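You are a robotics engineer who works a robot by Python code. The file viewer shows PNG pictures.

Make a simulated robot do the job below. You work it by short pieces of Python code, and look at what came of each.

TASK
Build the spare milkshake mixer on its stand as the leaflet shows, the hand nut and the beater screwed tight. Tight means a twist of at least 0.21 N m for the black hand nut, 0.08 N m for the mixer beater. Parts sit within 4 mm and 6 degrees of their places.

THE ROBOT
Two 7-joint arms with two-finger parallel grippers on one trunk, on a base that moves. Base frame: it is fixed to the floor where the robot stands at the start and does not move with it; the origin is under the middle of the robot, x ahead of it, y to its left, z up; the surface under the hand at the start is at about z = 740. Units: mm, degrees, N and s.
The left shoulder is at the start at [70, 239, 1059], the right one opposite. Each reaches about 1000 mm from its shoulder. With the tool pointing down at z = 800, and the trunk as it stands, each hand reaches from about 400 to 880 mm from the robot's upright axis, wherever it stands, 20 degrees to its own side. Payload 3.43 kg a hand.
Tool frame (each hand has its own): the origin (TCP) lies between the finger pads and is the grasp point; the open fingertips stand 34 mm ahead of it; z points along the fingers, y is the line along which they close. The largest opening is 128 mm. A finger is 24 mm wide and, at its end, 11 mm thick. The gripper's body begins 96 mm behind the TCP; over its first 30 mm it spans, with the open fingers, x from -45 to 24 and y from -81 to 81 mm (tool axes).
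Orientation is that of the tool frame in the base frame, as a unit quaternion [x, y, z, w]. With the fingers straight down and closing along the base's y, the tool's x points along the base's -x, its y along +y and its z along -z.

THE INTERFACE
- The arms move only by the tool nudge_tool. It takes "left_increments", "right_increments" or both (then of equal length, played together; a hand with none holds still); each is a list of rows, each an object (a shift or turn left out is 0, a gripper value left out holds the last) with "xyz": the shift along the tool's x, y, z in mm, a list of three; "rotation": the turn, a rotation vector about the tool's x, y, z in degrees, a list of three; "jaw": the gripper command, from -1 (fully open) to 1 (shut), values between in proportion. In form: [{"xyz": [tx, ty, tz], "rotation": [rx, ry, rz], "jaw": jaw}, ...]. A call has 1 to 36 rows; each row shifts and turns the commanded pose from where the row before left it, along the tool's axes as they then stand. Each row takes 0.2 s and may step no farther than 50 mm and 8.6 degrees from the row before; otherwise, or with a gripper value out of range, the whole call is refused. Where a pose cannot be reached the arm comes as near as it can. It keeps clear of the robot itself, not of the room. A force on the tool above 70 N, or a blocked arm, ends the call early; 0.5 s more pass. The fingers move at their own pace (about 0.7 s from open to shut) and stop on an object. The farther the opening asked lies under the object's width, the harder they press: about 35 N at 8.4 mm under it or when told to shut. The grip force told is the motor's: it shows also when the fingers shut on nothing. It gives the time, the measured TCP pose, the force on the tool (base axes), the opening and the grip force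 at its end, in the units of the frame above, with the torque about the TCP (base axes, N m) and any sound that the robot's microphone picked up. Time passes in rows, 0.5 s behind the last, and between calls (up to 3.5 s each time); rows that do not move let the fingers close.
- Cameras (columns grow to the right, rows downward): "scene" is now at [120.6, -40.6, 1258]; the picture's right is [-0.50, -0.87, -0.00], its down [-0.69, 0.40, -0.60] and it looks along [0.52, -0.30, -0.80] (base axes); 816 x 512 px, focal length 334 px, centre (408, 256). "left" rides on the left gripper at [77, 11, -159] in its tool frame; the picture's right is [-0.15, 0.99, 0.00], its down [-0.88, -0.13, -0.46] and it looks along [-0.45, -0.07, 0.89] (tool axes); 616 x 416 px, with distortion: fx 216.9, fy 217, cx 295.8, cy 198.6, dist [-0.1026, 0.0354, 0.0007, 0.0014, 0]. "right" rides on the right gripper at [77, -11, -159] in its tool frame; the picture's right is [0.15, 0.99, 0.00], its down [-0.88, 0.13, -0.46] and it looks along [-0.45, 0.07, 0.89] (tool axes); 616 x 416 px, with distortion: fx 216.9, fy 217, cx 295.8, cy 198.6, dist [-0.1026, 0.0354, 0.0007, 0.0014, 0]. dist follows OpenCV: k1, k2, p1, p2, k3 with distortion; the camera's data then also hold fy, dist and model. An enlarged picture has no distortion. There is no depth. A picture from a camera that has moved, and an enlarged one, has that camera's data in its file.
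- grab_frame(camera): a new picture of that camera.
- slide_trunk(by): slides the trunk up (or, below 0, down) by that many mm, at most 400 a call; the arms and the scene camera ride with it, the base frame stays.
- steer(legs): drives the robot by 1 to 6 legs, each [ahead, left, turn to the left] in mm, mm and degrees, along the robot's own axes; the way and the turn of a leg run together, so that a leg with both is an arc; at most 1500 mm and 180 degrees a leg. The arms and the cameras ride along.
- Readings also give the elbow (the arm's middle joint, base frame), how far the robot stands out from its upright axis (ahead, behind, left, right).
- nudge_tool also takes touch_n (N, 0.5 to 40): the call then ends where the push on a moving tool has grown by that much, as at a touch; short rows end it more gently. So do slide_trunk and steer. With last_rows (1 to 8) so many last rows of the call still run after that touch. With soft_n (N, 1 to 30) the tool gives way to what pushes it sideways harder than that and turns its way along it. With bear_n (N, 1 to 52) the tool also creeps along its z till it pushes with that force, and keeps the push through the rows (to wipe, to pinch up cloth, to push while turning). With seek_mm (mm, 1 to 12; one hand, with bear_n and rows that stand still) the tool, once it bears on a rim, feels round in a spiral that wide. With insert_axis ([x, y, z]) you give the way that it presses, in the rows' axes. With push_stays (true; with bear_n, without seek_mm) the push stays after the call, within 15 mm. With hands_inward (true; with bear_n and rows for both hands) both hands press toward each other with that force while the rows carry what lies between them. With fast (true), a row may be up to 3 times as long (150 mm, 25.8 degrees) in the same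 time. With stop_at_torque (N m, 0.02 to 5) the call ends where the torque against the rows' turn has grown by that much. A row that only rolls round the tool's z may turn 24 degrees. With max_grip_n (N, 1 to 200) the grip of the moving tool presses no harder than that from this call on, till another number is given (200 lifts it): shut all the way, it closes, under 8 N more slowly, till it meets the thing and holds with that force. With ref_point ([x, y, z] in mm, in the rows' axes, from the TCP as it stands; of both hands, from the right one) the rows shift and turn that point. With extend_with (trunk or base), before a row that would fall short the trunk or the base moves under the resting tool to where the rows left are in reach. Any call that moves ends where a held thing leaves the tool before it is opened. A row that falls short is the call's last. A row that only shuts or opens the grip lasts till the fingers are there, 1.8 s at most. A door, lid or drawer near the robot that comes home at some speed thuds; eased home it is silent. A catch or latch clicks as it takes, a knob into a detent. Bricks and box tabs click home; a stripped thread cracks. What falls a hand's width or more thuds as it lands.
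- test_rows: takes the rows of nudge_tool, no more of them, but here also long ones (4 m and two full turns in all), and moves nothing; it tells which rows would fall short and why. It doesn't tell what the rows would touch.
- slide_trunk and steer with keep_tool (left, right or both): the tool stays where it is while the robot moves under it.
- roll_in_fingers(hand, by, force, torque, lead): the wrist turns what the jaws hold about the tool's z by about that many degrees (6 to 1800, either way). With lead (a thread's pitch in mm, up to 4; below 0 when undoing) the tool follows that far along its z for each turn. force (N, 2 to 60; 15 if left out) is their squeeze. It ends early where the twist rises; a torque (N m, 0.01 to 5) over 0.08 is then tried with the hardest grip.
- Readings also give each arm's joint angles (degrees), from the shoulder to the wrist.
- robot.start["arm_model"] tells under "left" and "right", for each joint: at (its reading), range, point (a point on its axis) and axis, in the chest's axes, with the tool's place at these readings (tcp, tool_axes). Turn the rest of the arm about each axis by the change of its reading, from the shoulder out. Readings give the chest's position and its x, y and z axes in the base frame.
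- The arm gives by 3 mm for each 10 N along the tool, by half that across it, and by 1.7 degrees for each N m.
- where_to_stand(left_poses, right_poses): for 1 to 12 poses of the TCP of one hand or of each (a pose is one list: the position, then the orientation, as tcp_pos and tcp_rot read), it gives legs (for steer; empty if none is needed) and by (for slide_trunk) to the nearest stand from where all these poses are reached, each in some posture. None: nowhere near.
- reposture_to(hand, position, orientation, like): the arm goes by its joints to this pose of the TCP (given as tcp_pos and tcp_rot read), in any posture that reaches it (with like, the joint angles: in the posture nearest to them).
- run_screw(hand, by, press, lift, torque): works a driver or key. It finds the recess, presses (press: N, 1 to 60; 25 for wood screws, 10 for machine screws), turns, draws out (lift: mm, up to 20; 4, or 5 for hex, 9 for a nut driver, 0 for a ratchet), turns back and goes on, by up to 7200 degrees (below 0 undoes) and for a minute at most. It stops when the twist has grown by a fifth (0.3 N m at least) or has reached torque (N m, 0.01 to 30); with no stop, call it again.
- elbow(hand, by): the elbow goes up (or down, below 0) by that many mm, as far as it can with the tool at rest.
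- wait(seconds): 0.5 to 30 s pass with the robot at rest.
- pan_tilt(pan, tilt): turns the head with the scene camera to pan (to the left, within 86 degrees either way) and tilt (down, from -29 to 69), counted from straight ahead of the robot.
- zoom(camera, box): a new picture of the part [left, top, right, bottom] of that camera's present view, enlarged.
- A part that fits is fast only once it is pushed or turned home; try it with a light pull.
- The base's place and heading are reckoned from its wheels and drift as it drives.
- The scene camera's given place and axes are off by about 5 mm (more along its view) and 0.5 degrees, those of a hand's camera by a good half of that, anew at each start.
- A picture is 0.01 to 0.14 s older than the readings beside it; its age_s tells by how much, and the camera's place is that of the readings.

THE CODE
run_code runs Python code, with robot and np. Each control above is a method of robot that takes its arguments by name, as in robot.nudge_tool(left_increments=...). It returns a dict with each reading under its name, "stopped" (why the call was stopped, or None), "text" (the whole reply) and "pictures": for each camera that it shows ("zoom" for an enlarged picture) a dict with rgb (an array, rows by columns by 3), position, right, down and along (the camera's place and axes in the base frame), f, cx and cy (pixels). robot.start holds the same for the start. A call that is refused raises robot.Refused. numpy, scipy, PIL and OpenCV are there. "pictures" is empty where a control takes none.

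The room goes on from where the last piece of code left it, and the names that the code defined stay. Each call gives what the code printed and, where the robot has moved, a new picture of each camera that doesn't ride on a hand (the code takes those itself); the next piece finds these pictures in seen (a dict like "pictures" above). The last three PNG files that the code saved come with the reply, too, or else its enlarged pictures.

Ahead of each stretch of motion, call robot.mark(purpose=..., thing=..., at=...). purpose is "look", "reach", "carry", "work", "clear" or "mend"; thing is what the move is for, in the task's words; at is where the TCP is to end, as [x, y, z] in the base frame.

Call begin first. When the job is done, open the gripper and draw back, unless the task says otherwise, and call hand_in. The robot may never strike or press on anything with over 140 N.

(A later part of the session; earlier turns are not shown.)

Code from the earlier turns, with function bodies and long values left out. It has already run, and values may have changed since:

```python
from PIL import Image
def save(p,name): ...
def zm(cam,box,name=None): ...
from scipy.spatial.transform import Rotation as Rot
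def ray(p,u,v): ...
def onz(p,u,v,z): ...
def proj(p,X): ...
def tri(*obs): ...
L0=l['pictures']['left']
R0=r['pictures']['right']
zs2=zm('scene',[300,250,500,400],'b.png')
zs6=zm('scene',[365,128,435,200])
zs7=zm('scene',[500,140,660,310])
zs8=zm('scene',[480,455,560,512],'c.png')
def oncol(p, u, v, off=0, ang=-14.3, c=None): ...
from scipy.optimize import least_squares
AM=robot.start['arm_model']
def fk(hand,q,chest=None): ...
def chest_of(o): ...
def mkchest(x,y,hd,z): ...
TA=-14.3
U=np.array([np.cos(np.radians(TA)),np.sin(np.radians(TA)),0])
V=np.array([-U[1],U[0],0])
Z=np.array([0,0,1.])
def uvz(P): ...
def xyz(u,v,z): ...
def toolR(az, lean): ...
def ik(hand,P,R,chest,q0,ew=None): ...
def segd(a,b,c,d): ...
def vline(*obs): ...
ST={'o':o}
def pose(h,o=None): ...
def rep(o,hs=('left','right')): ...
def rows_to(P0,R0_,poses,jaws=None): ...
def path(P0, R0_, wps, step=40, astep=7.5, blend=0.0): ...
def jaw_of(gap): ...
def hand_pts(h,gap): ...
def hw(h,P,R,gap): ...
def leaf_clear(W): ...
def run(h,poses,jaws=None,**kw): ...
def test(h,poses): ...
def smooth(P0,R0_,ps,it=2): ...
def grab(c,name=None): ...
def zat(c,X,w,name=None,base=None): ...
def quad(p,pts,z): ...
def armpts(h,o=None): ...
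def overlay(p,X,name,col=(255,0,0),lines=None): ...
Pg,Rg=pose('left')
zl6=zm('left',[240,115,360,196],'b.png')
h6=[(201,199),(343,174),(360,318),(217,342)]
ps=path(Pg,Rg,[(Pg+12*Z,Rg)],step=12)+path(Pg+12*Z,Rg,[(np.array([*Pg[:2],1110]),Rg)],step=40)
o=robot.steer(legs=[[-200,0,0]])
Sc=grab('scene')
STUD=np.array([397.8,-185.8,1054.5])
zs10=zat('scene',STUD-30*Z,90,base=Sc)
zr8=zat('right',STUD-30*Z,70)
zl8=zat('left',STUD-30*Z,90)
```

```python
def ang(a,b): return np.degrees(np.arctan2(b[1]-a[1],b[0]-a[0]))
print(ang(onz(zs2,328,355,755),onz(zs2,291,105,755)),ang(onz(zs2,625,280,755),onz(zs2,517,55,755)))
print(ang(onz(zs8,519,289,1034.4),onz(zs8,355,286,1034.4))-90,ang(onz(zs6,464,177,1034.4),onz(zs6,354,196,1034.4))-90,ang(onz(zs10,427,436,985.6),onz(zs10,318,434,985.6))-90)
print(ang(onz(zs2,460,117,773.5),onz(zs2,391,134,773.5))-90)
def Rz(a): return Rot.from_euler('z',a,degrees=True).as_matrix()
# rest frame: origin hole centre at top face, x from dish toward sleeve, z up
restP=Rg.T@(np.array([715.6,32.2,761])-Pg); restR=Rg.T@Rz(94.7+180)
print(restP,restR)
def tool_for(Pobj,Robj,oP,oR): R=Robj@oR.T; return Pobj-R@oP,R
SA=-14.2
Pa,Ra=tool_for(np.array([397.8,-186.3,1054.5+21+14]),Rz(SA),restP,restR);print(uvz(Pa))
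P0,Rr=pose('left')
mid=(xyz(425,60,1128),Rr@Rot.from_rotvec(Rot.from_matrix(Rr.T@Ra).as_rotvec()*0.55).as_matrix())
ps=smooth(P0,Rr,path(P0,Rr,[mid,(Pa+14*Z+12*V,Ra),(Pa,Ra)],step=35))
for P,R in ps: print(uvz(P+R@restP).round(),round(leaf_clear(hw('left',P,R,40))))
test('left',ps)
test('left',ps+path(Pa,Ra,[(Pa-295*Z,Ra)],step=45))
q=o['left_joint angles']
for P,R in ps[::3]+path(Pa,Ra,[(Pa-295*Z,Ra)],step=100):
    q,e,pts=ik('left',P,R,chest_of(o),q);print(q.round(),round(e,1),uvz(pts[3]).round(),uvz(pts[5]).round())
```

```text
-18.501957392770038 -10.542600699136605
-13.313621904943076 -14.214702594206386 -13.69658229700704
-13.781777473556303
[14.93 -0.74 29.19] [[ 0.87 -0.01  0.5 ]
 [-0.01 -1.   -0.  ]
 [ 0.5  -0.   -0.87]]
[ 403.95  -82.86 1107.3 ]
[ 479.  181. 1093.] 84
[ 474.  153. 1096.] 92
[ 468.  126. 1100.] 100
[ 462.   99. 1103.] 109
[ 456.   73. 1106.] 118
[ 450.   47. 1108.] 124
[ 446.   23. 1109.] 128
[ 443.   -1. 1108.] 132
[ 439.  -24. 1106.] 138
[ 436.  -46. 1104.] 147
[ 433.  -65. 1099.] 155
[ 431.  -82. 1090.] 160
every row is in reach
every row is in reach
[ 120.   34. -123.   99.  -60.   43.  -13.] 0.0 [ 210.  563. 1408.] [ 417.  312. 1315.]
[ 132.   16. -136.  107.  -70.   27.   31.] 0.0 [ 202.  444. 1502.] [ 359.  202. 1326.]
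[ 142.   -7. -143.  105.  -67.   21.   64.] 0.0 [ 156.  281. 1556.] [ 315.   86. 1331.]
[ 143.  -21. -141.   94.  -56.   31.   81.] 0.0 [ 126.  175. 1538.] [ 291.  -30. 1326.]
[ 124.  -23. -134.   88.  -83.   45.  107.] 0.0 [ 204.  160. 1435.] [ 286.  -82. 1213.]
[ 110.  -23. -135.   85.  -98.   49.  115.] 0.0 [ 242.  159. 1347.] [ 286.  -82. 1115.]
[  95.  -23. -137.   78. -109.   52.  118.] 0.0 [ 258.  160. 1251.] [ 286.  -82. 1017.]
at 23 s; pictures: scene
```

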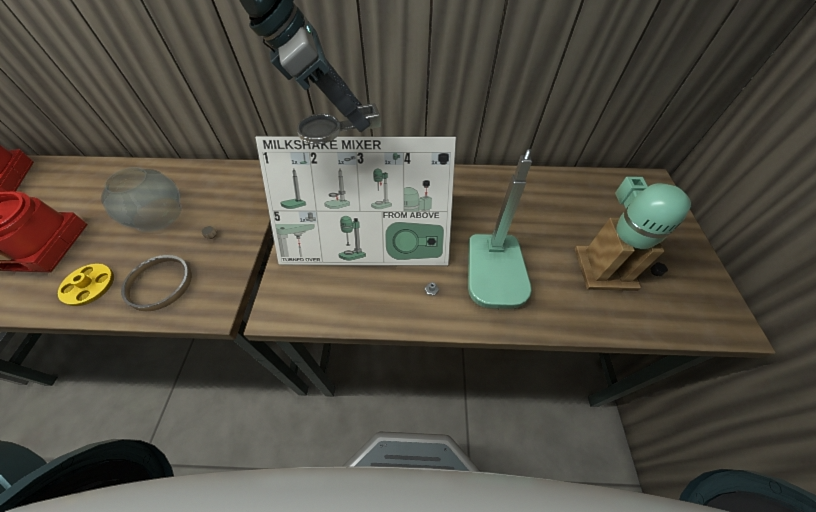

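```python
robot.mark(purpose='carry',thing='cup rest',at=[float(x) for x in Pa])
o=run('left',ps)
print(Pa,pose('left')[0],Rot.from_matrix(pose('left')[1]@Ra.T).as_rotvec(degrees=True))
zl9=zm('left',[240,115,360,196],'b.png')
zs11=zat('scene',STUD+0*Z,110,'a.png')
```

```text
t 26.3 stopped None base [-167.4, 156.8, -14.7] chest z 1239.4
left uvz [ 402.03  -83.28 1108.6 ] F(uvz) [ 0.82  0.   -1.7 ] T [0.0, -0.04, -0.04] gap 39.4 grip 34.4
   q [125.2, -13.7, -118.6, 88.7, -84.2, 60.6, 100.0] elbow uvz [ 214.  218. 1463.]
  >> ["left joints allow a turn about the tool's z of: [270.0, -70.0]"]
[ 370.97 -180.07 1107.3 ] [ 369.  -180.  1108.6] [-0.13 -0.36 -0.27]
at 26 s; pictures: scene, b.png, a.png
```

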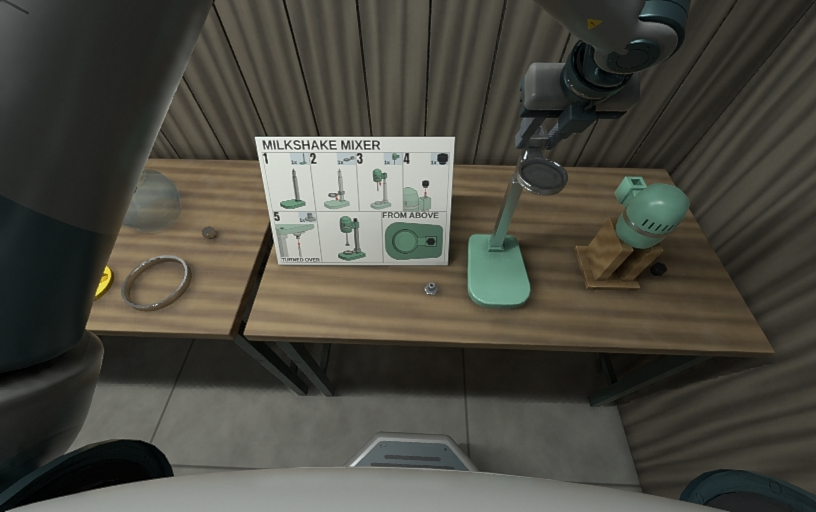

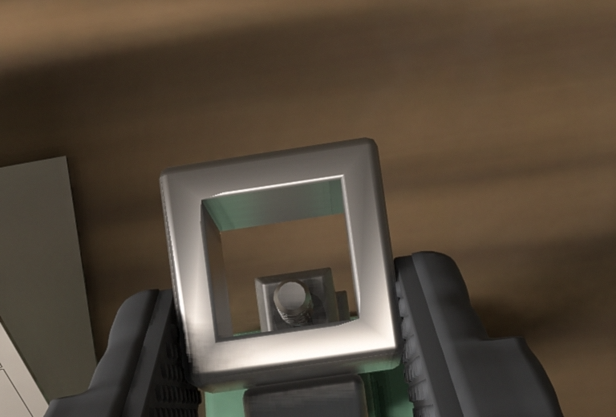

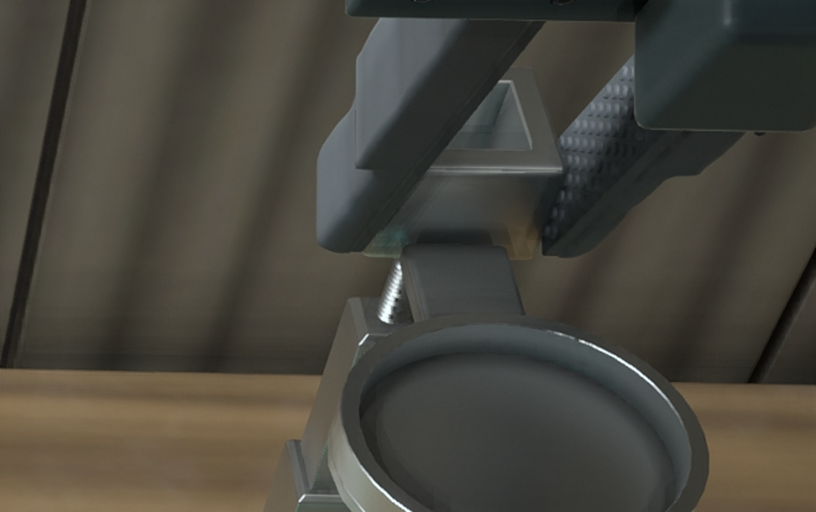

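```python
P0,Rr=pose('left')
st=onz(zl9,291,295,1054.5);print('stud',st,'sleeve',P0+Rr@restP,Rot.from_matrix(Rr@restR).as_euler('ZYX',degrees=True))
a,b=onz(zl9,255,278,1034.4),onz(zl9,331,268,1034.4);print(a,b,ang(b,a)-90,np.linalg.norm(a-b),(a+b)/2-8.8*U)
def sq(c,w,z,a): return [np.array([c[0],c[1],z])+Rz(a)@np.array([sx*w/2,sy*w/2,0]) for sx,sy in((1,1),(1,-1),(-1,-1),(-1,1))]
X=sq(st,18,1034.4,SA)+sq(st,24,985.6,SA)+[P0+Rr@(restP+restR@np.array([sx*13,sy*13,z])) for z in (0,-21) for sx,sy in((1,1),(1,-1),(-1,-1),(-1,1))]
big=robot.zoom(camera='left',box=[270,140,330,190])['pictures']['zoom']
overlay(big,X,'a.png')
```

```text
stud [ 396.09 -187.68 1054.5 ] sleeve [ 395.91 -186.39 1090.98] [-14.47  -0.38  -0.03]
[ 406.88 -181.48 1034.4 ] [ 402.17 -198.56 1034.4 ] -15.434724726363328 17.712866456739476 [ 396.   -187.85 1034.4 ]
at 26 s; pictures: a.png
```

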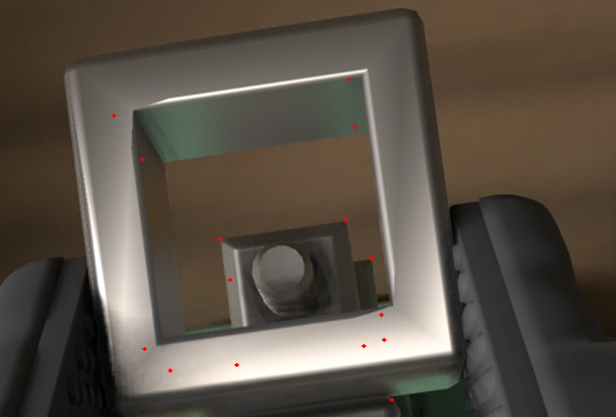

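```python
def camT(p):
    R=np.stack([p['right'],p['down'],p['along']],1).astype(float);u,_,vt=np.linalg.svd(R);return np.array(p['position'],float),u@vt
CT={}
for h,p in(('left',L0),('right',R0)):
    P,R=pose(h,robot.start);cp,cR=camT(p);CT[h]=(R.T@(cp-P),R.T@cR);print(CT[h])
def tool_of(h,p):
    cp,cR=camT(p);R=cR@CT[h][1].T;return cp-R@CT[h][0],R
def now(h): return tool_of(h,grab(h))
print(tool_of('left',zl6)[0],Pg,tool_of('left',zl9)[0],P0,tool_of('left',big)[0],now('left')[0])
Pg,Rg=tool_of('left',zl6)
restP=Rg.T@(np.array([715.6,32.2,761])-Pg); restR=Rg.T@Rz(94.7+180);print(restP)
P0,Rr=tool_of('left',zl9)
print('stud',st,'sleeve',P0+Rr@restP,Rot.from_matrix(Rr@restR).as_euler('ZYX',degrees=True))
X=sq(st,18,1034.4,SA)+sq(st,24,985.6,SA)+[P0+Rr@(restP+restR@np.array([sx*13,sy*13,z])) for z in (0,-21) for sx,sy in((1,1),(1,-1),(-1,-1),(-1,1))]
overlay(big,X,'a.png')
```

```text
(array([  77.29,   12.57, -158.82]), array([[-0.15, -0.88, -0.45],
       [ 0.99, -0.13, -0.07],
       [ 0.  , -0.46,  0.89]]))
(array([  78.  ,  -11.78, -159.92]), array([[ 0.15, -0.88, -0.45],
       [ 0.99,  0.13,  0.07],
       [ 0.  , -0.46,  0.89]]))
[715.56  60.87 777.32] [712.8  59.6 778.8] [ 368.87 -178.93 1106.82] [ 369.  -180.  1108.6] [ 368.87 -178.93 1106.82] [ 368.87 -178.93 1106.82]
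[16.59  2.17 28.43]
stud [ 396.09 -187.68 1054.5 ] sleeve [ 396.08 -188.34 1090.73] [-14.46  -0.45  -0.  ]
at 26 s; pictures: a.png
```

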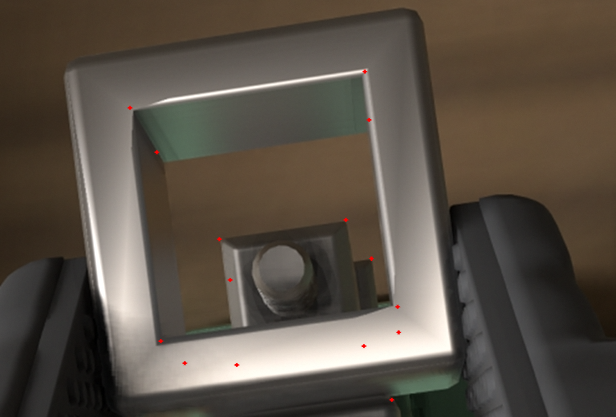

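```python
def rel(h,d,rot=None,n=None,step=25,about=None,jaw=None,**kw):
    # straight relative move: d in base axes, rot = base-axes rotation vector (deg) about point `about`
    P0,R0_=now(h);d=np.array(d,float);rot=np.zeros(3) if rot is None else np.array(rot,float)
    c=P0 if about is None else np.array(about,float)
    n=n or max(1,int(np.ceil(max(np.linalg.norm(d)/step,np.linalg.norm(rot)/7.5))))
    ps=[]
    for k in range(1,n+1):
        Q=Rot.from_rotvec(rot*k/n,degrees=True).as_matrix();ps.append((c+Q@(P0-c)+d*k/n,Q@R0_))
    o=robot.nudge_tool(**{h+'_increments':rows_to(P0,R0_,ps,[jaw]*n)},**kw);rep(o,(h,));return o
Pg,Rg=tool_of('left',zl6)
restP=Rg.T@(np.array([715.33,33.0,765])-Pg)
P0,Rr=now('left');S=P0+Rr@restP;print(S)
robot.mark(purpose='carry',thing='cup rest',at=[369.,-179.,814.])
o=rel('left',[396.05-S[0],-187.7-S[1],1035-S[2]],rot=[0.1,0.4,0],about=S,step=15,touch_n=4)
big=zm('left',[268,140,332,194],'a.png')
```

```text
[ 395.21 -188.32 1094.72]
t 29.2 stopped None base [-167.4, 156.8, -14.7] chest z 1240.5
left uvz [ 402.44  -83.28 1048.7 ] F(uvz) [ 0.39  0.1  -1.3 ] T [-0.01, -0.07, 0.0] gap 39.4 grip 34.8
   q [117.3, -13.8, -118.7, 89.4, -92.7, 62.1, 104.8] elbow uvz [ 241.  215. 1414.]
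  >> ["left joints allow a turn about the tool's z of: [270.0, -70.0]"]
at 29 s; pictures: scene, a.png
```

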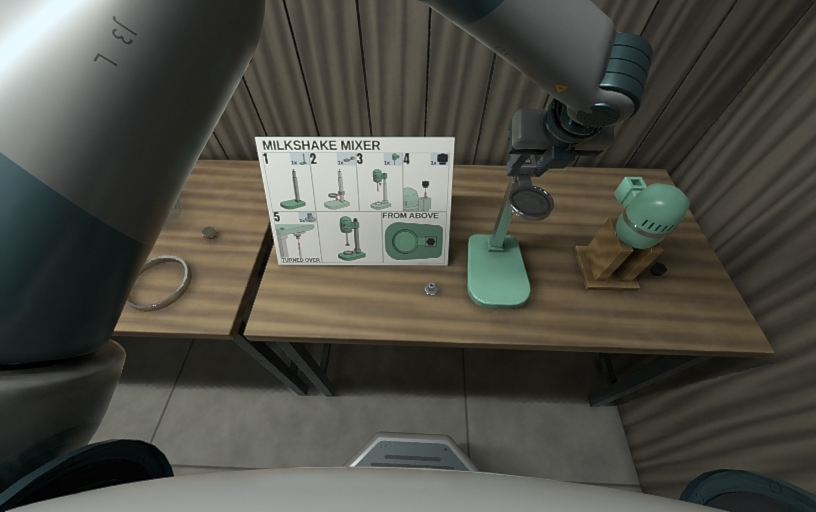

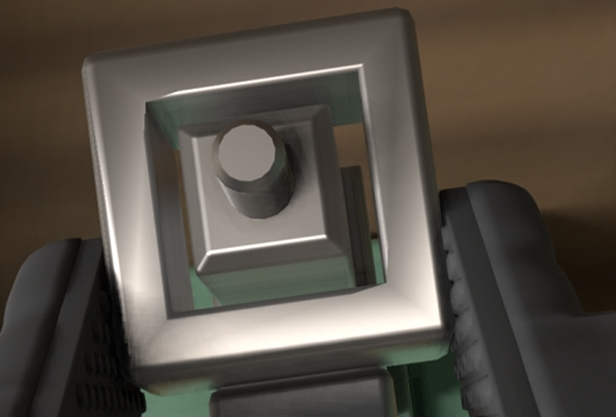

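```python
P0,Rr=tool_of('left',big);S=P0+Rr@restP;print(S,Rot.from_matrix(Rr@restR).as_euler('ZYX',degrees=True))
print('hole',quad(big,[(145,100),(362,65),(387,282),(168,319)],S[2]))
print('tenon',quad(big,[(177,123),(328,104),(347,251),(196,274)],1034.4))
print('stud',onz(big,247,152,1054.5))
print('shoulder corner',onz(big,361,166,985.6)-12*U+12*V)
```

```text
[ 395.79 -186.53 1036.72] [-14.35   0.     0.13]
hole (array([ 395.72, -186.5 , 1036.72]), array([25.4 , 25.26, 25.49, 25.69]), np.float64(-14.65188075250868))
tenon (array([ 396.75, -186.3 , 1034.4 ]), array([17.8 , 17.38, 17.77, 17.96]), np.float64(-14.901495102932769))
stud [ 396.35 -186.34 1054.5 ]
shoulder corner [ 396.3  -186.17  985.6 ]
at 29 s; pictures: none, as the robot has not moved
```

```python
def seq(h,ds,jaw=None,**kw):
    P0,R0_=now(h);ps=[];P=P0.copy()
    for d in ds: P=P+np.array(d,float);ps.append((P,R0_))
    o=robot.nudge_tool(**{h+'_increments':rows_to(P0,R0_,ps,[jaw]*len(ps))},**kw);rep(o,(h,));return o
o=seq('left',[[0.8,0.2,-10]]+[[0,0,-10]]*8,touch_n=5)
big=zm('left',[240,100,360,200],'a.png')
```

```text
t 33.2 stopped None base [-167.4, 156.8, -14.7] chest z 1237.8
left uvz [401.98 -83.09 959.4 ] F(uvz) [ 0.24  0.27 -1.2 ] T [0.02, -0.05, -0.04] gap 39.4 grip 35.0
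   q [104.9, -13.6, -118.6, 88.4, -105.5, 65.6, 109.4] elbow uvz [ 269.  216. 1328.]
  >> ["left joints allow a turn about the tool's z of: [280.0, -100.0]"]
at 33 s; pictures: scene, a.png
```

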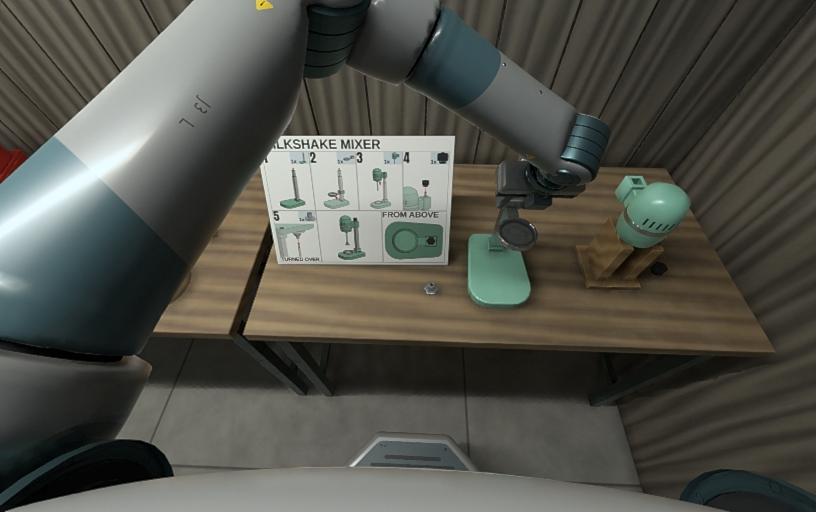

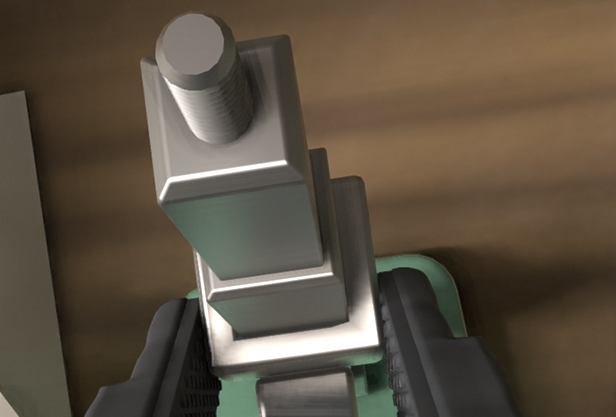

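```python
robot.mark(purpose='carry',thing='cup rest',at=[369.,-179.,813.])
o=seq('left',[[0,0,-15]]*9+[[0,0,-3]]*7,touch_n=5)
big=grab('left','a.png')
zs=zat('scene',xyz(390,-81,790),110,'b.png')
```

```text
t 40.0 stopped stopped in row 13 (left hand): the force on the tool changed by as much as was asked; the commanded pose now lies on the row's line, as far along as the tool got base [-167.4, 156.8, -14.7] chest z 1241.4
left uvz [401.75 -81.8  818.1 ] F(uvz) [-0.63  0.05 -2.9 ] T [-0.02, -0.05, -0.03] gap 39.4 grip 34.9
   q [84.6, -13.5, -119.5, 79.9, -123.0, 67.9, 109.4] elbow uvz [ 277.  220. 1186.]
  >> ["left joints allow a turn about the tool's z of: [290.0, -90.0]", "stopped in row 13 (left hand): the force on the tool changed by as much as was asked; the commanded pose now lies on the row's line, as far along as the tool got"]
at 40 s; pictures: scene, a.png, b.png
```

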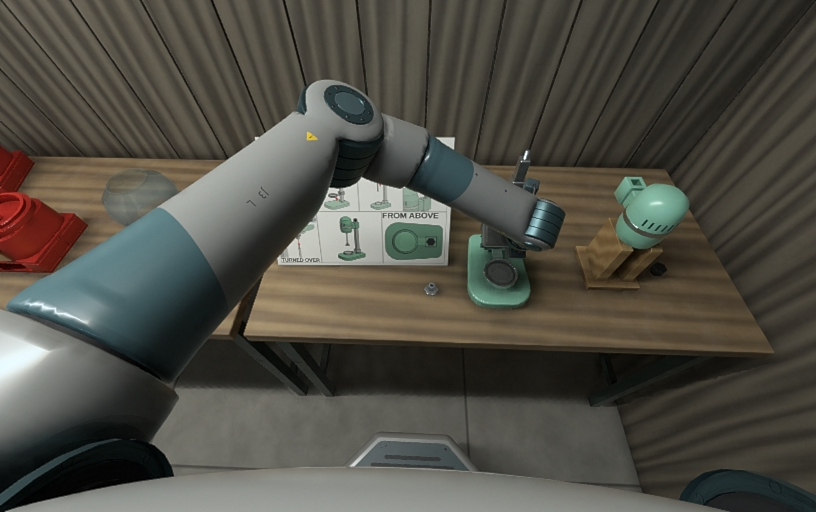

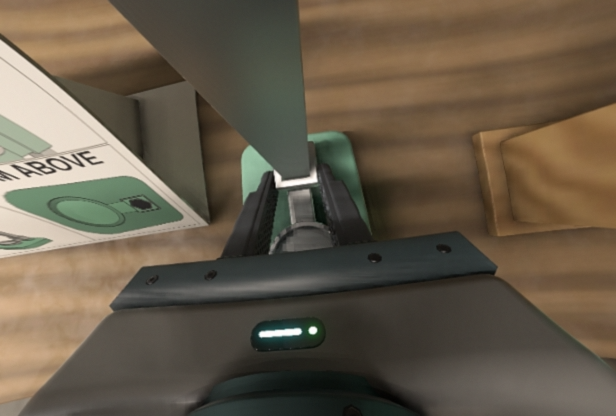

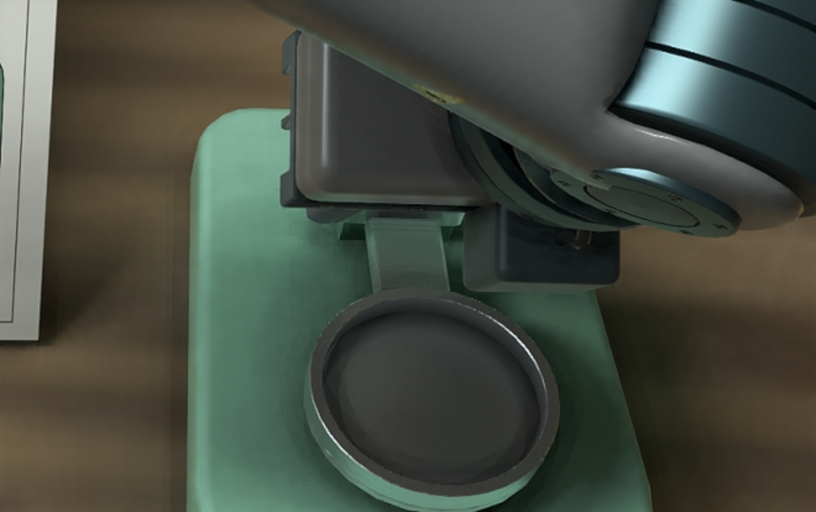

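```python
P0,Rr=now('left')
Rb=toolR(TA-50,58)
CORN=np.array([-12,0,34.])
BT=np.array([326.8,-6.7,0])
Pst=BT+Z*(746+170)-Rb@CORN;print(uvz(Pst))
P1=P0-60*Rr[:,2]
mid=(xyz(310,-20,925),Rr@Rot.from_rotvec(Rot.from_matrix(Rr.T@Rb).as_rotvec()*0.45).as_matrix())
ps=smooth(P0,Rr,path(P0,Rr,[(P1,Rr),mid,(Pst,Rb)],step=30),1)
def col_clear(W): 
    d=np.hypot(np.maximum(abs(W[:,0]-431)-12,0),np.maximum(abs(W[:,1]+82)-12,0));return np.hypot(d,np.maximum(W[:,2]-1055,0)).min()
q=o['left_joint angles']
for P,R in ps:
    W=hw('left',P,R,58);q,e,pts=ik('left',P,R,chest_of(o),q);print(uvz(P).round(),round(leaf_clear(W)),round(col_clear(W)),q.round(),uvz(pts[3]).round())
test('left',ps)
robot.mark(purpose='clear',thing='cup rest',at=[float(x) for x in Pst])
rows=[{'jaw':jaw_of(58)}]+rows_to(P0,Rr,ps)
o=robot.nudge_tool(left_increments=rows);rep(o,('left',))
zs=zat('scene',xyz(390,-81,790),90,'b.png')
zl=zat('left',xyz(390,-81,790),150,'a.png')
```

```text
[303.88  91.44 944.19]
[392. -81. 836.] 74 16 [  86.  -13. -119.   82. -122.   69.  110.] [ 280.  219. 1198.]
[383. -81. 853.] 78 19 [  88.  -13. -117.   85. -121.   71.  112.] [ 282.  221. 1211.]
[371. -77. 870.] 82 24 [  90.  -12. -116.   89. -121.   73.  113.] [ 284.  225. 1224.]
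[357. -66. 884.] 85 37 [  92.  -10. -117.   97. -126.   72.  116.] [ 290.  246. 1238.]
[341. -50. 898.] 90 54 [  93.   -7. -118.  106. -133.   73.  118.] [ 295.  268. 1250.]
[326. -35. 911.] 101 73 [  95.   -4. -119.  113. -139.   73.  119.] [ 298.  289. 1260.]
[314. -18. 923.] 110 88 [  96.   -1. -121.  120. -146.   73.  120.] [ 301.  313. 1267.]
[309.   2. 929.] 113 100 [  96.    3. -123.  125. -154.   72.  119.] [ 302.  344. 1269.]
[308.  25. 933.] 114 112 [  96.    8. -126.  129. -162.   70.  117.] [ 301.  379. 1269.]
[306.  47. 937.] 117 127 [  53.   25.  -80.  132. -164.   78.   61.] [ 201.  496. 1005.]
[305.  69. 940.] 118 144 [  50.   30.  -77.  134. -164.   70.   54.] [176. 536. 999.]
[304.  91. 944.] 120 163 [  50.   37.  -78.  135. -163.   60.   49.] [ 159.  578. 1015.]
left hand would fall short: row 10 (row 10: joint 5 at its end (1 is at the shoulder); short by 8.0 mm and 2.0 degrees; another posture of the arm reaches the last pose; with extend_with the robot looks for a place from which the rows are in reach)
t 44.6 stopped None base [-167.4, 156.9, -14.7] chest z 1241.5
left uvz [303.8   90.75 943.5 ] F(uvz) [-0.04 -1.04 -0.4 ] T [0.01, 0.0, 0.02] gap 58.3 grip 0.1
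   q [47.9, 36.3, -75.0, 135.3, -161.8, 60.9, 46.6] elbow uvz [ 149.  578. 1006.]
  >> ["left joints allow a turn about the tool's z of: [220.0, -190.0]"]
at 45 s; pictures: scene, b.png, a.png
```

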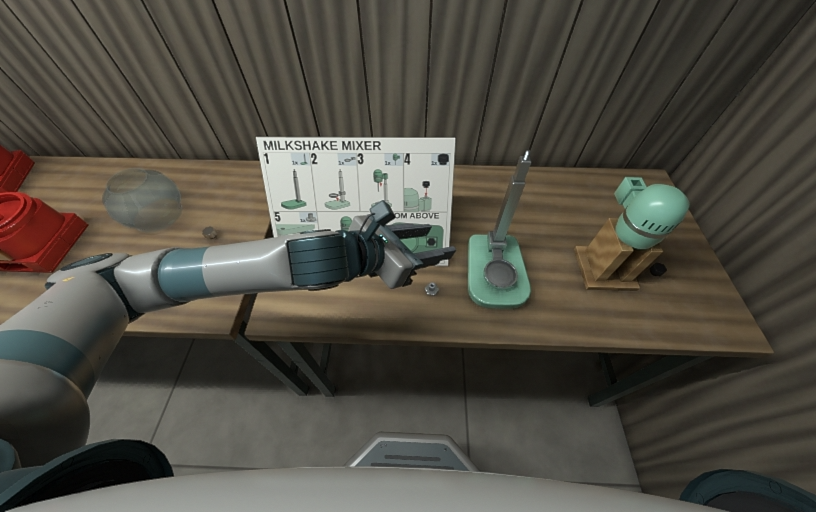

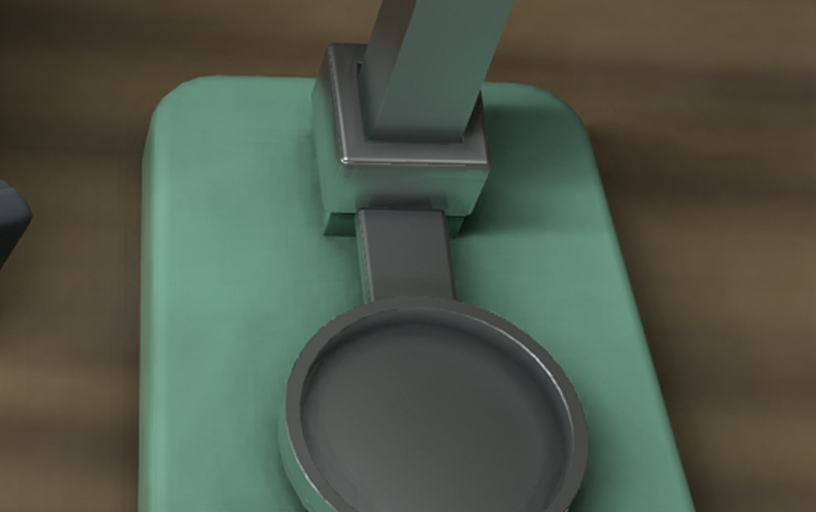

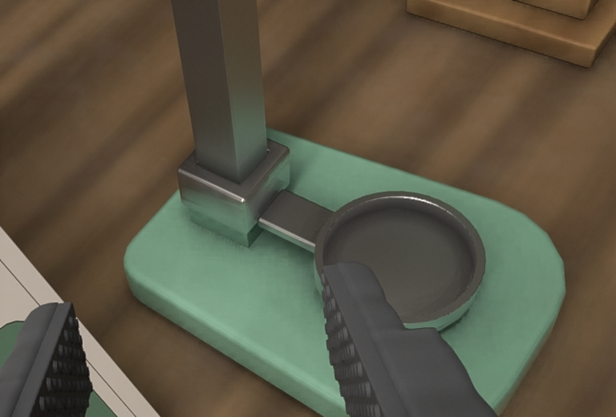

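```python
Sc=grab('scene')
HS=np.array([378.3,-460.9,940.2]);HB=HS-89.5*U
zh1=zat('scene',HB+20*U-50*Z,190,'a.png',base=Sc)
zh2=zat('right',HB+20*U,110,'b.png')
def circ(c,r,z,n=36): return [np.array([c[0]+r*np.cos(a),c[1]+r*np.sin(a),z]) for a in np.linspace(0,2*np.pi,n,endpoint=False)]
X=circ(HB,46,900)+circ(HB,46,940)+circ(HB,30,980)+sq(HS,36,940,-14.4)+sq(HS,36,890,-14.4)
overlay(zh1,X,'a.png');overlay(zh2,X,'b.png');overlay(zs7,X,'c.png')
```

```text
at 45 s; pictures: a.png, b.png, c.png
```

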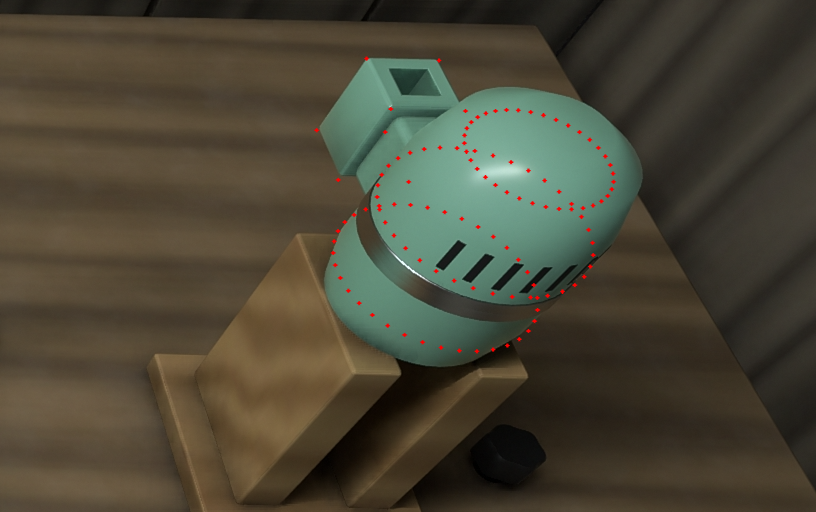

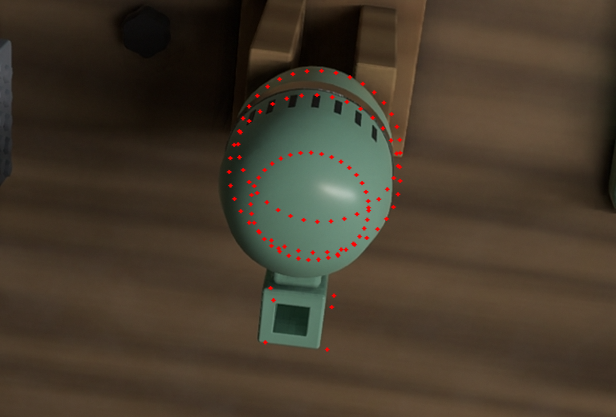

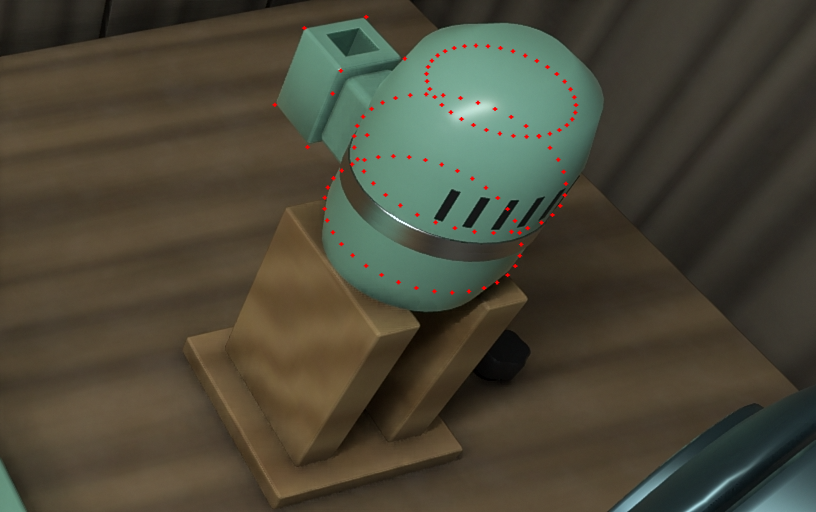

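```python
def fitc(obs,x0,fix=None):
    def f(x):
        return [np.linalg.norm(onz(p,u,v,x[3])[:2]-x[:2])-x[2] for p,u,v in obs]
    s=least_squares(f,x0);return s.x,np.abs(s.fun).max()
up=[(zs7,350,147),(zs7,356,180),(zs7,385,212),(zs7,430,234),(zs7,480,243),(zs7,520,239),(zh1,370,199),(zh1,380,235),(zh1,415,270),(zh1,470,298),(zh1,520,306),(zh1,555,299)]
lo_=[(zs7,341,175),(zs7,356,207),(zs7,390,236),(zs7,430,253),(zs7,480,262),(zh1,357,218),(zh1,368,252),(zh1,405,288),(zh1,460,313),(zh1,505,320)]
for pts in(up,lo_):
    s=least_squares(lambda x:[np.linalg.norm(onz(p,u,v,x[1])[:2]-HB[:2]-x[2]*U[:2])-x[0] for p,u,v in pts],[48,925,0]);print(s.x,np.abs(s.fun).max())
# profile from silhouettes: radius allowed at each z
sil=[(zs7,u,v) for u,v in [(400,62),(420,42),(440,29),(470,23),(510,23),(540,29),(570,50),(595,80),(603,105),(595,140),(325,200),(324,240),(345,278),(380,303),(420,311),(460,304),(490,286)]]+[(zh1,u,v) for u,v in [(460,99),(480,90),(505,87),(545,92),(585,102),(615,125),(638,160),(641,185),(630,222),(326,270),(335,310),(365,343),(410,363),(450,365),(490,351)]]
for z in range(860,1020,10): print(z,round(min(np.linalg.norm(onz(p,u,v,z)[:2]-HB[:2]) for p,u,v in sil),1),end=' | ')
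print()
print('cradle top',tri((zs7,376,336),(zh1,353,374)),tri((zs7,526,298),(zh1,527,376)),'plate',tri((zs7,184,341),(zh1,149,356)))
print('sleeve bottom',oncol(zs7,275,102,18,c=HS[:2]),oncol(zs7,312,143,-18,c=HS[:2]))
```

```text
[ 45.66 933.05  -0.12] 1.2185679336262965
[ 46.36 923.27  -0.29] 1.5349328411562624
860 19.8 | 870 30.7 | 880 39.5 | 890 42.3 | 900 45.5 | 910 49.5 | 920 55.8 | 930 63.6 | 940 66.9 | 950 56.8 | 960 48.8 | 970 42.6 | 980 40.1 | 990 32.2 | 1000 18.0 | 1010 1.7 | 
cradle top (array([ 259.99, -390.05,  874.4 ]), [0.41, 0.41]) (array([ 238.66, -466.1 ,  879.49]), [0.24, 0.24]) plate (array([ 357.45, -385.86,  761.33]), [0.43, 0.43])
sleeve bottom [ 400.22 -447.77  891.67] [ 364.77 -441.12  892.09]
at 45 s; pictures: none, as the robot has not moved
```

```python
o=ST['o']
P0,Rr=now('right')
Rh=toolR(-14.4,0)
Pa=np.array([HB[0],HB[1],1066.])
n=24;az0=np.degrees(np.arctan2(Rr[1,0],Rr[0,0]));print(az0)
ps=[]
for k in range(1,n+1):
    s=k/n; e=s*s*(3-2*s)*0.5+0.5*s
    P=P0+(Pa-P0)*np.array([1,1,0])*np.sin(s*np.pi/2)+Z*(Pa[2]-P0[2])*e
    ps.append((P,toolR(az0+(-14.4-az0)*s,0)))
q=o['right_joint angles']
for P,R in ps:
    q,e,pts=ik('right',P,R,chest_of(o),q);print(uvz(P).round(),q.round(),uvz(pts[3]).round())
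test('right',ps+path(Pa,Rh,[(Pa-131*Z,Rh)]))
```

```text
164.88380937450532
[ 222. -331. 1367.] [  -6.  128.   31.  100.  -48.  101. -145.] [ -80. -454. 1516.]
[ 234. -333. 1359.] [  -7.  129.   29.   99.  -48.   99. -139.] [ -74. -449. 1520.]
[ 246. -334. 1349.] [  -8.  130.   27.   99.  -48.   97. -133.] [ -68. -445. 1524.]
[ 257. -336. 1337.] [ -10.  131.   26.   98.  -48.   94. -127.] [ -61. -440. 1527.]
[ 269. -337. 1325.] [ -11.  132.   24.   98.  -48.   92. -121.] [ -53. -436. 1530.]
[ 280. -339. 1312.] [ -12.  133.   22.   98.  -48.   89. -114.] [ -45. -431. 1532.]
[ 290. -340. 1298.] [ -14.  134.   21.   98.  -47.   86. -108.] [ -37. -427. 1534.]
[ 301. -341. 1283.] [ -15.  135.   19.   97.  -47.   83. -102.] [ -27. -422. 1536.]
[ 311. -343. 1268.] [-17. 136.  17.  97. -47.  81. -95.] [ -17. -417. 1537.]
[ 320. -344. 1252.] [-18. 137.  16.  97. -46.  78. -89.] [  -7. -412. 1538.]
[ 329. -345. 1236.] [-20. 138.  14.  97. -45.  75. -82.] [   3. -407. 1538.]
[ 338. -346. 1220.] [-22. 140.  13.  96. -45.  72. -76.] [  14. -401. 1538.]
[ 346. -347. 1204.] [-24. 141.  11.  96. -44.  69. -70.] [  26. -395. 1537.]
[ 354. -348. 1188.] [-25. 142.  10.  96. -43.  67. -63.] [  37. -389. 1536.]
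[ 361. -349. 1173.] [-27. 143.   8.  95. -41.  64. -57.] [  49. -383. 1535.]
[ 367. -350. 1157.] [-29. 144.   7.  95. -40.  61. -51.] [  60. -377. 1533.]
[ 372. -351. 1143.] [-31. 145.   5.  95. -39.  59. -45.] [  71. -370. 1531.]
[ 377. -351. 1129.] [-32. 147.   4.  94. -37.  56. -39.] [  82. -363. 1529.]
[ 381. -352. 1115.] [-34. 147.   4.  94. -36.  55. -32.] [  90. -361. 1524.]
[ 385. -352. 1103.] [-35. 147.   4.  94. -37.  54. -24.] [  98. -362. 1518.]
[ 387. -353. 1092.] [-37. 147.   4.  94. -37.  52. -17.] [ 104. -362. 1512.]
[ 389. -353. 1082.] [-38. 147.   4.  94. -37.  51.  -9.] [ 109. -362. 1507.]
[ 391. -353. 1073.] [-39. 147.   4.  94. -37.  51.  -2.] [ 114. -362. 1503.]
[ 391. -353. 1066.] [-40. 147.   4.  94. -37.  50.   6.] [ 117. -362. 1500.]
every row is in reach
at 45 s; pictures: scene
```

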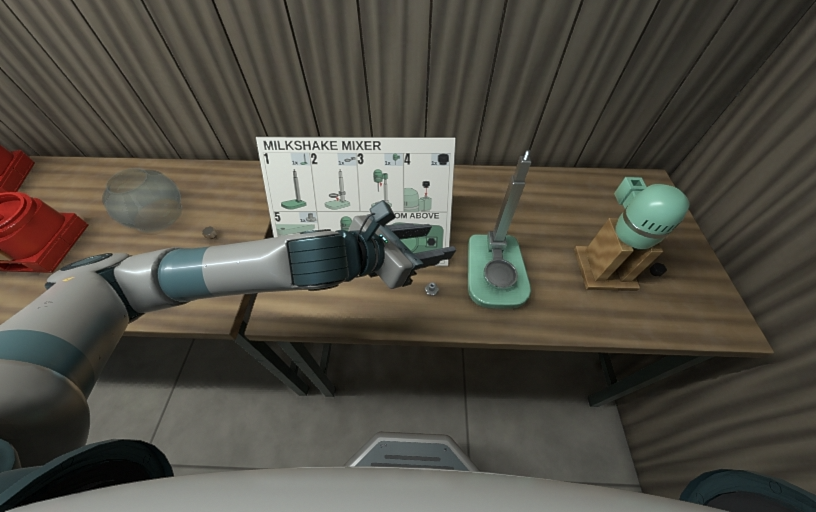

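```python
fut=[(Pa-131*Z,Rh),(xyz(391,-353,1120),Rh),(xyz(342,-82,1120),Rh),(xyz(342,-82,1031),Rh),(xyz(342,-82,1150),Rh),(xyz(382,-474,1060),Rh),(xyz(382,-474,778),Rh),(xyz(382,-474,1100),Rh),(xyz(431,-82,1150),Rh),(xyz(431,-82,1075),Rh)]
test('right',ps+fut)
q=o['right_joint angles']
for P,R in ps[3::4]+fut:
    q,e,pts=ik('right',P,R,chest_of(o),q);print(uvz(P).round(),q.round(),round(e,1),uvz(pts[3]).round())
```

```text
right hand would fall short: row 31, 32, 34 (row 31: joint 1 at its end (1 is at the shoulder); short by 65.0 mm and 0.0 degrees; another posture of the arm reaches the last pose; with extend_with the robot looks for a place from which the rows are in reach)
[ 257. -336. 1337.] [ -10.  131.   26.   98.  -48.   94. -127.] 0.0 [ -61. -440. 1527.]
[ 301. -341. 1283.] [ -15.  135.   19.   97.  -47.   83. -102.] 0.0 [ -27. -422. 1536.]
[ 338. -346. 1220.] [-22. 140.  12.  96. -44.  72. -76.] 0.0 [  15. -400. 1539.]
[ 367. -350. 1157.] [-29. 145.   6.  95. -39.  61. -51.] 0.0 [  60. -374. 1535.]
[ 385. -352. 1103.] [-35. 147.   4.  94. -37.  54. -24.] 0.0 [  98. -362. 1518.]
[ 391. -353. 1066.] [-40. 147.   4.  94. -37.  50.   6.] 0.0 [ 117. -362. 1500.]
[ 391. -353.  935.] [-54. 147.   4.  93. -40.  36.   8.] 0.0 [ 173. -363. 1429.]
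[ 391. -353. 1120.] [-35. 147.   5.  92. -36.  56.   5.] 0.0 [  95. -361. 1520.]
[ 342.  -82. 1120.] [-49. 147.  51. 111. -62.  68.  60.] 0.0 [ 159. -343. 1470.]
[ 342.  -82. 1031.] [-59. 147.  50. 114. -72.  61.  66.] 0.0 [ 192. -344. 1420.]
[ 342.  -82. 1150.] [-49. 146.  56. 110. -61.  73.  60.] 0.0 [ 154. -350. 1470.]
[ 382. -474. 1060.] [-55. 117.  44.  82. -73.  79.  10.] 0.0 [  49. -501. 1348.]
[ 382. -474.  778.] [-66. 138.  -0.  85. -37.  24.  -7.] 54.5 [ 164. -420. 1342.]
[ 382. -474. 1100.] [-37. 142.  -4.  80. -32.  58. -11.] 0.0 [  91. -397. 1490.]
[ 431.  -82. 1150.] [-66. 147.  75.  91. -70.  88.  55.] 0.3 [ 210. -339. 1388.]
[ 431.  -82. 1075.] [-66. 147.  64.  96. -71.  75.  55.] 6.6 [ 212. -340. 1382.]
at 45 s; pictures: scene
```

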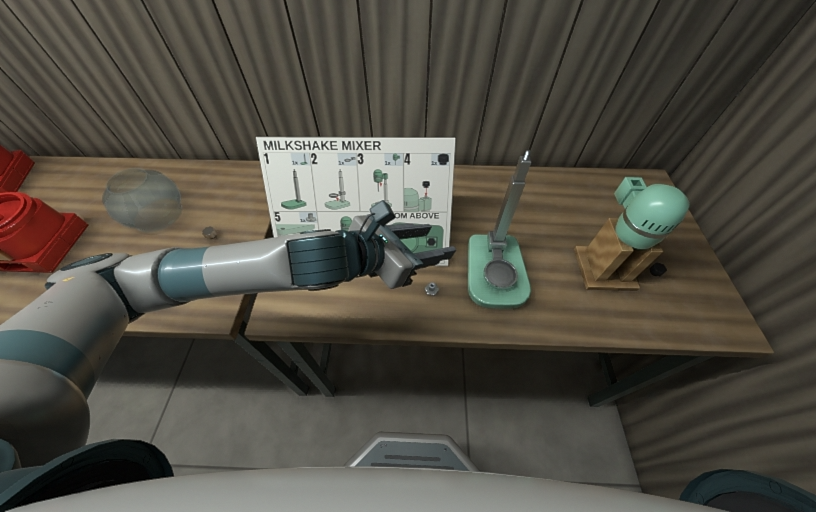

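```python
zw=zm('scene',[560,340,760,500],'a.png')
Sc=grab('scene')
print('wall foot',uvz([onz(Sc,*q,0) for q in [(619,410),(630,460),(638,495)]]),'table corner',uvz([onz(Sc,773,352,740),onz(Sc,668,170,740)]))
def ikc(hand,P,R,chest,q0,w=0.02):
    lo,hi=np.array(AM[hand]['range']).T;mid=(lo+hi)/2;hw_=(hi-lo)/2
    def f(q):
        p,r,pts=fk(hand,q,chest)
        return np.r_[p-P,Rot.from_matrix(r@R.T).as_rotvec()*300,(q-np.array(q0))*0.01,w*20*((q-mid)/hw_)**4]
    s=least_squares(f,np.clip(q0,lo+.1,hi-.1),bounds=(lo,hi))
    return s.x,np.linalg.norm(s.fun[:6]),fk(hand,s.x,chest)[2],np.minimum(s.x-lo,hi-s.x).min()
ch=chest_of(o)
q=[90,30,100,90,60,60,20]
for P,R in [(Pa,Rh)]+fut:
    q,e,pts,m=ikc('right',P,R,ch,q);print(uvz(P).round(),q.round(),round(e,1),uvz(pts[3]).round(),round(m))
for zc in(1130,):
  q=o['right_joint angles'];c2=(ch[0]+Z*(zc-ch[0][2]),ch[1]);print(zc)
  for P,R in ps[7::8]+fut:
    q,e,pts,m=ikc('right',P,R,c2,q);print(uvz(P).round(),q.round(),round(e,1),uvz(pts[3]).round(),round(m))
```

```text
wall foot [[ 213.95 -711.1     0.  ]
 [  43.79 -696.94    0.  ]
 [ -61.24 -689.25    0.  ]] table corner [[ 193.56 -648.83  740.  ]
 [ 765.25 -658.22  740.  ]]
[ 391. -353. 1066.] [125.  -6. 133.  94.  50.  57. -61.] 0.0 [ 230. -108. 1470.] 14
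[ 391. -353.  935.] [112.  -5. 136.  93.  63.  49. -69.] 0.0 [ 272. -118. 1382.] 11
[ 391. -353. 1120.] [125. -10. 125.  92.  53.  66. -63.] 0.0 [ 225.  -82. 1473.] 13
[ 342.  -82. 1120.] [139. -23. 147. 105.  51.  64. -48.] 75.1 [ 152.   20. 1527.] 0
[ 342.  -82. 1031.] [130. -23. 147. 108.  61.  57. -56.] 78.2 [ 195.   20. 1476.] 0
[ 342.  -82. 1150.] [142. -23. 147. 104.  48.  67. -45.] 73.0 [ 137.   21. 1541.] 0
[ 382. -474. 1060.] [122.   8. 130.  82.  44.  59. -64.] 0.0 [ 232. -213. 1450.] 17
[ 382. -474.  778.] [ 93.  12. 138.  71.  67.  46. -73.] 0.0 [ 280. -242. 1238.] 9
[ 382. -474. 1100.] [119.   3. 119.  80.  54.  69. -70.] 0.0 [ 245. -181. 1436.] 26
[ 431.  -82. 1150.] [134. -23. 147.  85.  45.  71. -32.] 41.6 [ 176.   20. 1501.] 0
[ 431.  -82. 1075.] [127. -23. 147.  87.  50.  65. -36.] 47.7 [ 203.   20. 1464.] 0
1130
[ 301. -341. 1283.] [ -15.  139.   27.   82.  -44.   99. -106.] 0.0 [ -24. -398. 1445.] 8
[ 367. -350. 1157.] [-25. 140.  20.  86. -45.  82. -48.] 0.0 [  33. -397. 1420.] 7
[ 391. -353. 1066.] [-32. 141.  16.  89. -45.  69.  11.] 0.0 [  70. -393. 1400.] 6
[ 391. -353.  935.] [-44. 136.  18.  94. -55.  57.  18.] 0.0 [ 104. -419. 1337.] 11
[ 391. -353. 1120.] [-32. 137.  27.  84. -50.  81.  14.] 0.0 [  59. -412. 1388.] 10
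[ 342.  -82. 1120.] [-42. 147.  57. 104. -53.  80.  55.] 0.0 [ 128. -341. 1396.] 0
[ 342.  -82. 1031.] [-51. 145.  57. 110. -62.  73.  61.] 0.0 [ 158. -353. 1351.] 2
[ 342.  -82. 1150.] [-44. 146.  64. 101. -54.  87.  56.] 0.0 [ 132. -347. 1387.] 1
[ 382. -474. 1060.] [-45. 120.  45.  77. -69.  91.   8.] 0.0 [  45. -488. 1280.] 21
[ 382. -474.  778.] [-66. 124.  27.  79. -64.  52.   7.] 0.0 [ 105. -476. 1208.] 0
[ 382. -474. 1100.] [-35. 128.  28.  73. -57.  87.   2.] 0.0 [  44. -458. 1339.] 19
[ 431.  -82. 1150.] [-66. 147.  90.  85. -70. 103.  54.] 13.0 [ 206. -338. 1287.] 0
[ 431.  -82. 1075.] [-66. 147.  80.  89. -70.  93.  54.] 1.6 [ 209. -338. 1279.] 0
at 45 s; pictures: a.png
```

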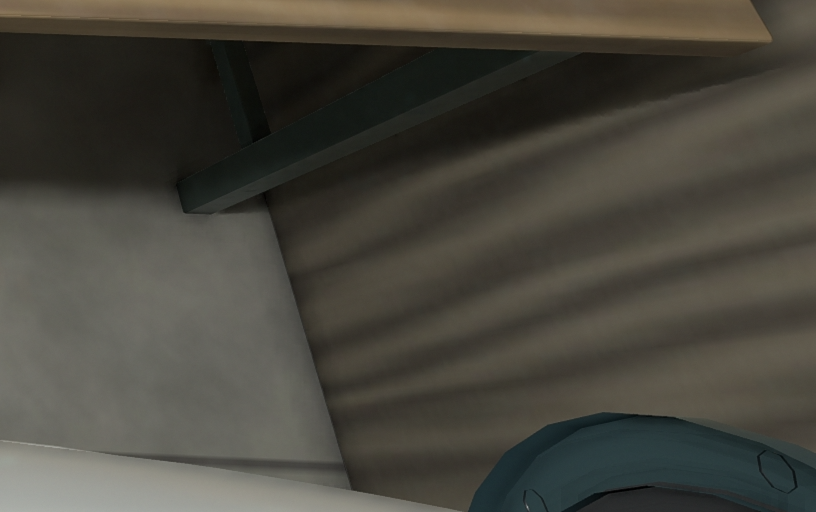

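```python
print('wall foot',uvz([onz(zw,*q,0) for q in [(267,203),(308,345),(349,487)]]))
q=[100,30,-110,90,-70,60,100];QS=[]
for P,R in [(Pa,Rh)]+fut:
    q,e,pts,m=ikc('right',P,R,ch,q);QS.append(q);print(uvz(P).round(),q.round(),round(e,1),uvz(pts[3]).round(),round(m))
qa=np.array(o['right_joint angles'])
for s in np.linspace(0,1,13):
    t,R,pts=fk('right',qa+(QS[0]-qa)*s,ch);W=hw('right',t,R,128)
    print(round(s,2),uvz(t).round(),uvz(pts[3]).round(),uvz(pts[5]).round(),'minv',W[:,1].min().round(),'minz',W[:,2].min().round(),R[:,2])
```

```text
wall foot [[ 238.05 -706.66    0.  ]
 [  83.14 -705.55    0.  ]
 [ -52.62 -704.58    0.  ]]
[ 391. -353. 1066.] [ 112.   61. -112.   94.  -80.   86.   30.] 0.0 [  82. -491. 1317.] 29
[ 391. -353.  935.] [  98.   61. -113.   93.  -87.   74.   31.] 0.0 [  95. -490. 1262.] 34
[ 391. -353. 1120.] [ 114.   61. -107.   92.  -78.   93.   29.] 0.0 [  82. -488. 1330.] 22
[ 342.  -82. 1120.] [ 114.   40. -105.  111.  -72.   85.   68.] 0.0 [ 185. -381. 1378.] 30
[ 342.  -82. 1031.] [ 106.   40. -107.  114.  -82.   79.   70.] 0.0 [ 200. -383. 1329.] 30
[ 342.  -82. 1150.] [ 116.   40. -103.  110.  -70.   88.   67.] 0.0 [ 181. -379. 1389.] 27
[ 382. -474. 1060.] [ 109.   67. -109.   82.  -83.   89.   12.] 0.0 [  46. -513. 1296.] 26
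[ 382. -474.  778.] [  78.   61. -111.   71.  -85.   59.    9.] 0.0 [  90. -489. 1184.] 36
[ 382. -474. 1100.] [ 109.   67. -103.   80.  -83.   96.   12.] 0.0 [  48. -512. 1300.] 19
[ 431.  -82. 1150.] [ 111.   33. -101.   91.  -72.   90.   55.] 0.0 [ 214. -341. 1374.] 25
[ 431.  -82. 1075.] [ 106.   34. -104.   94.  -77.   84.   57.] 0.0 [ 222. -347. 1337.] 31
0.0 [ 206. -327. 1376.] [ -89. -459. 1512.] [ 206. -326. 1612.] minv -408.0 minz 1342.0 [ 0. -0. -1.]
0.08 [ 191. -387. 1355.] [-129. -486. 1479.] [ 179. -403. 1590.] minv -476.0 minz 1315.0 [ 0.06  0.05 -1.  ]
0.17 [ 179. -436. 1321.] [-157. -509. 1437.] [ 158. -468. 1554.] minv -534.0 minz 1275.0 [ 0.12  0.11 -0.99]
0.25 [ 174. -469. 1276.] [-171. -528. 1392.] [ 147. -519. 1505.] minv -567.0 minz 1227.0 [ 0.16  0.18 -0.97]
0.33 [ 179. -486. 1226.] [-172. -542. 1346.] [ 150. -552. 1451.] minv -600.0 minz 1179.0 [ 0.19  0.24 -0.95]
0.42 [ 195. -487. 1177.] [-158. -552. 1304.] [ 166. -568. 1397.] minv -615.0 minz 1135.0 [ 0.2   0.3  -0.93]
0.5 [ 219. -475. 1132.] [-133. -556. 1269.] [ 195. -565. 1349.] minv -612.0 minz 1092.0 [ 0.19  0.35 -0.92]
0.58 [ 249. -451. 1095.] [ -99. -555. 1244.] [ 233. -546. 1311.] minv -593.0 minz 1047.0 [ 0.17  0.37 -0.91]
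0.67 [ 281. -423. 1069.] [ -59. -550. 1233.] [ 273. -514. 1286.] minv -561.0 minz 1015.0 [ 0.13  0.37 -0.92]
0.75 [ 313. -394. 1053.] [ -17. -540. 1235.] [ 312. -474. 1275.] minv -522.0 minz 997.0 [ 0.09  0.33 -0.94]
0.83 [ 342. -369. 1047.] [  23. -527. 1250.] [ 346. -431. 1275.] minv -484.0 minz 994.0 [ 0.05  0.26 -0.97]
0.92 [ 368. -355. 1051.] [  57. -510. 1278.] [ 373. -389. 1284.] minv -450.0 minz 1006.0 [ 0.02  0.15 -0.99]
1.0 [ 391. -353. 1066.] [  82. -491. 1317.] [ 391. -353. 1302.] minv -434.0 minz 1032.0 [ 0.  0. -1.]
at 45 s; pictures: none, as the robot has not moved
```

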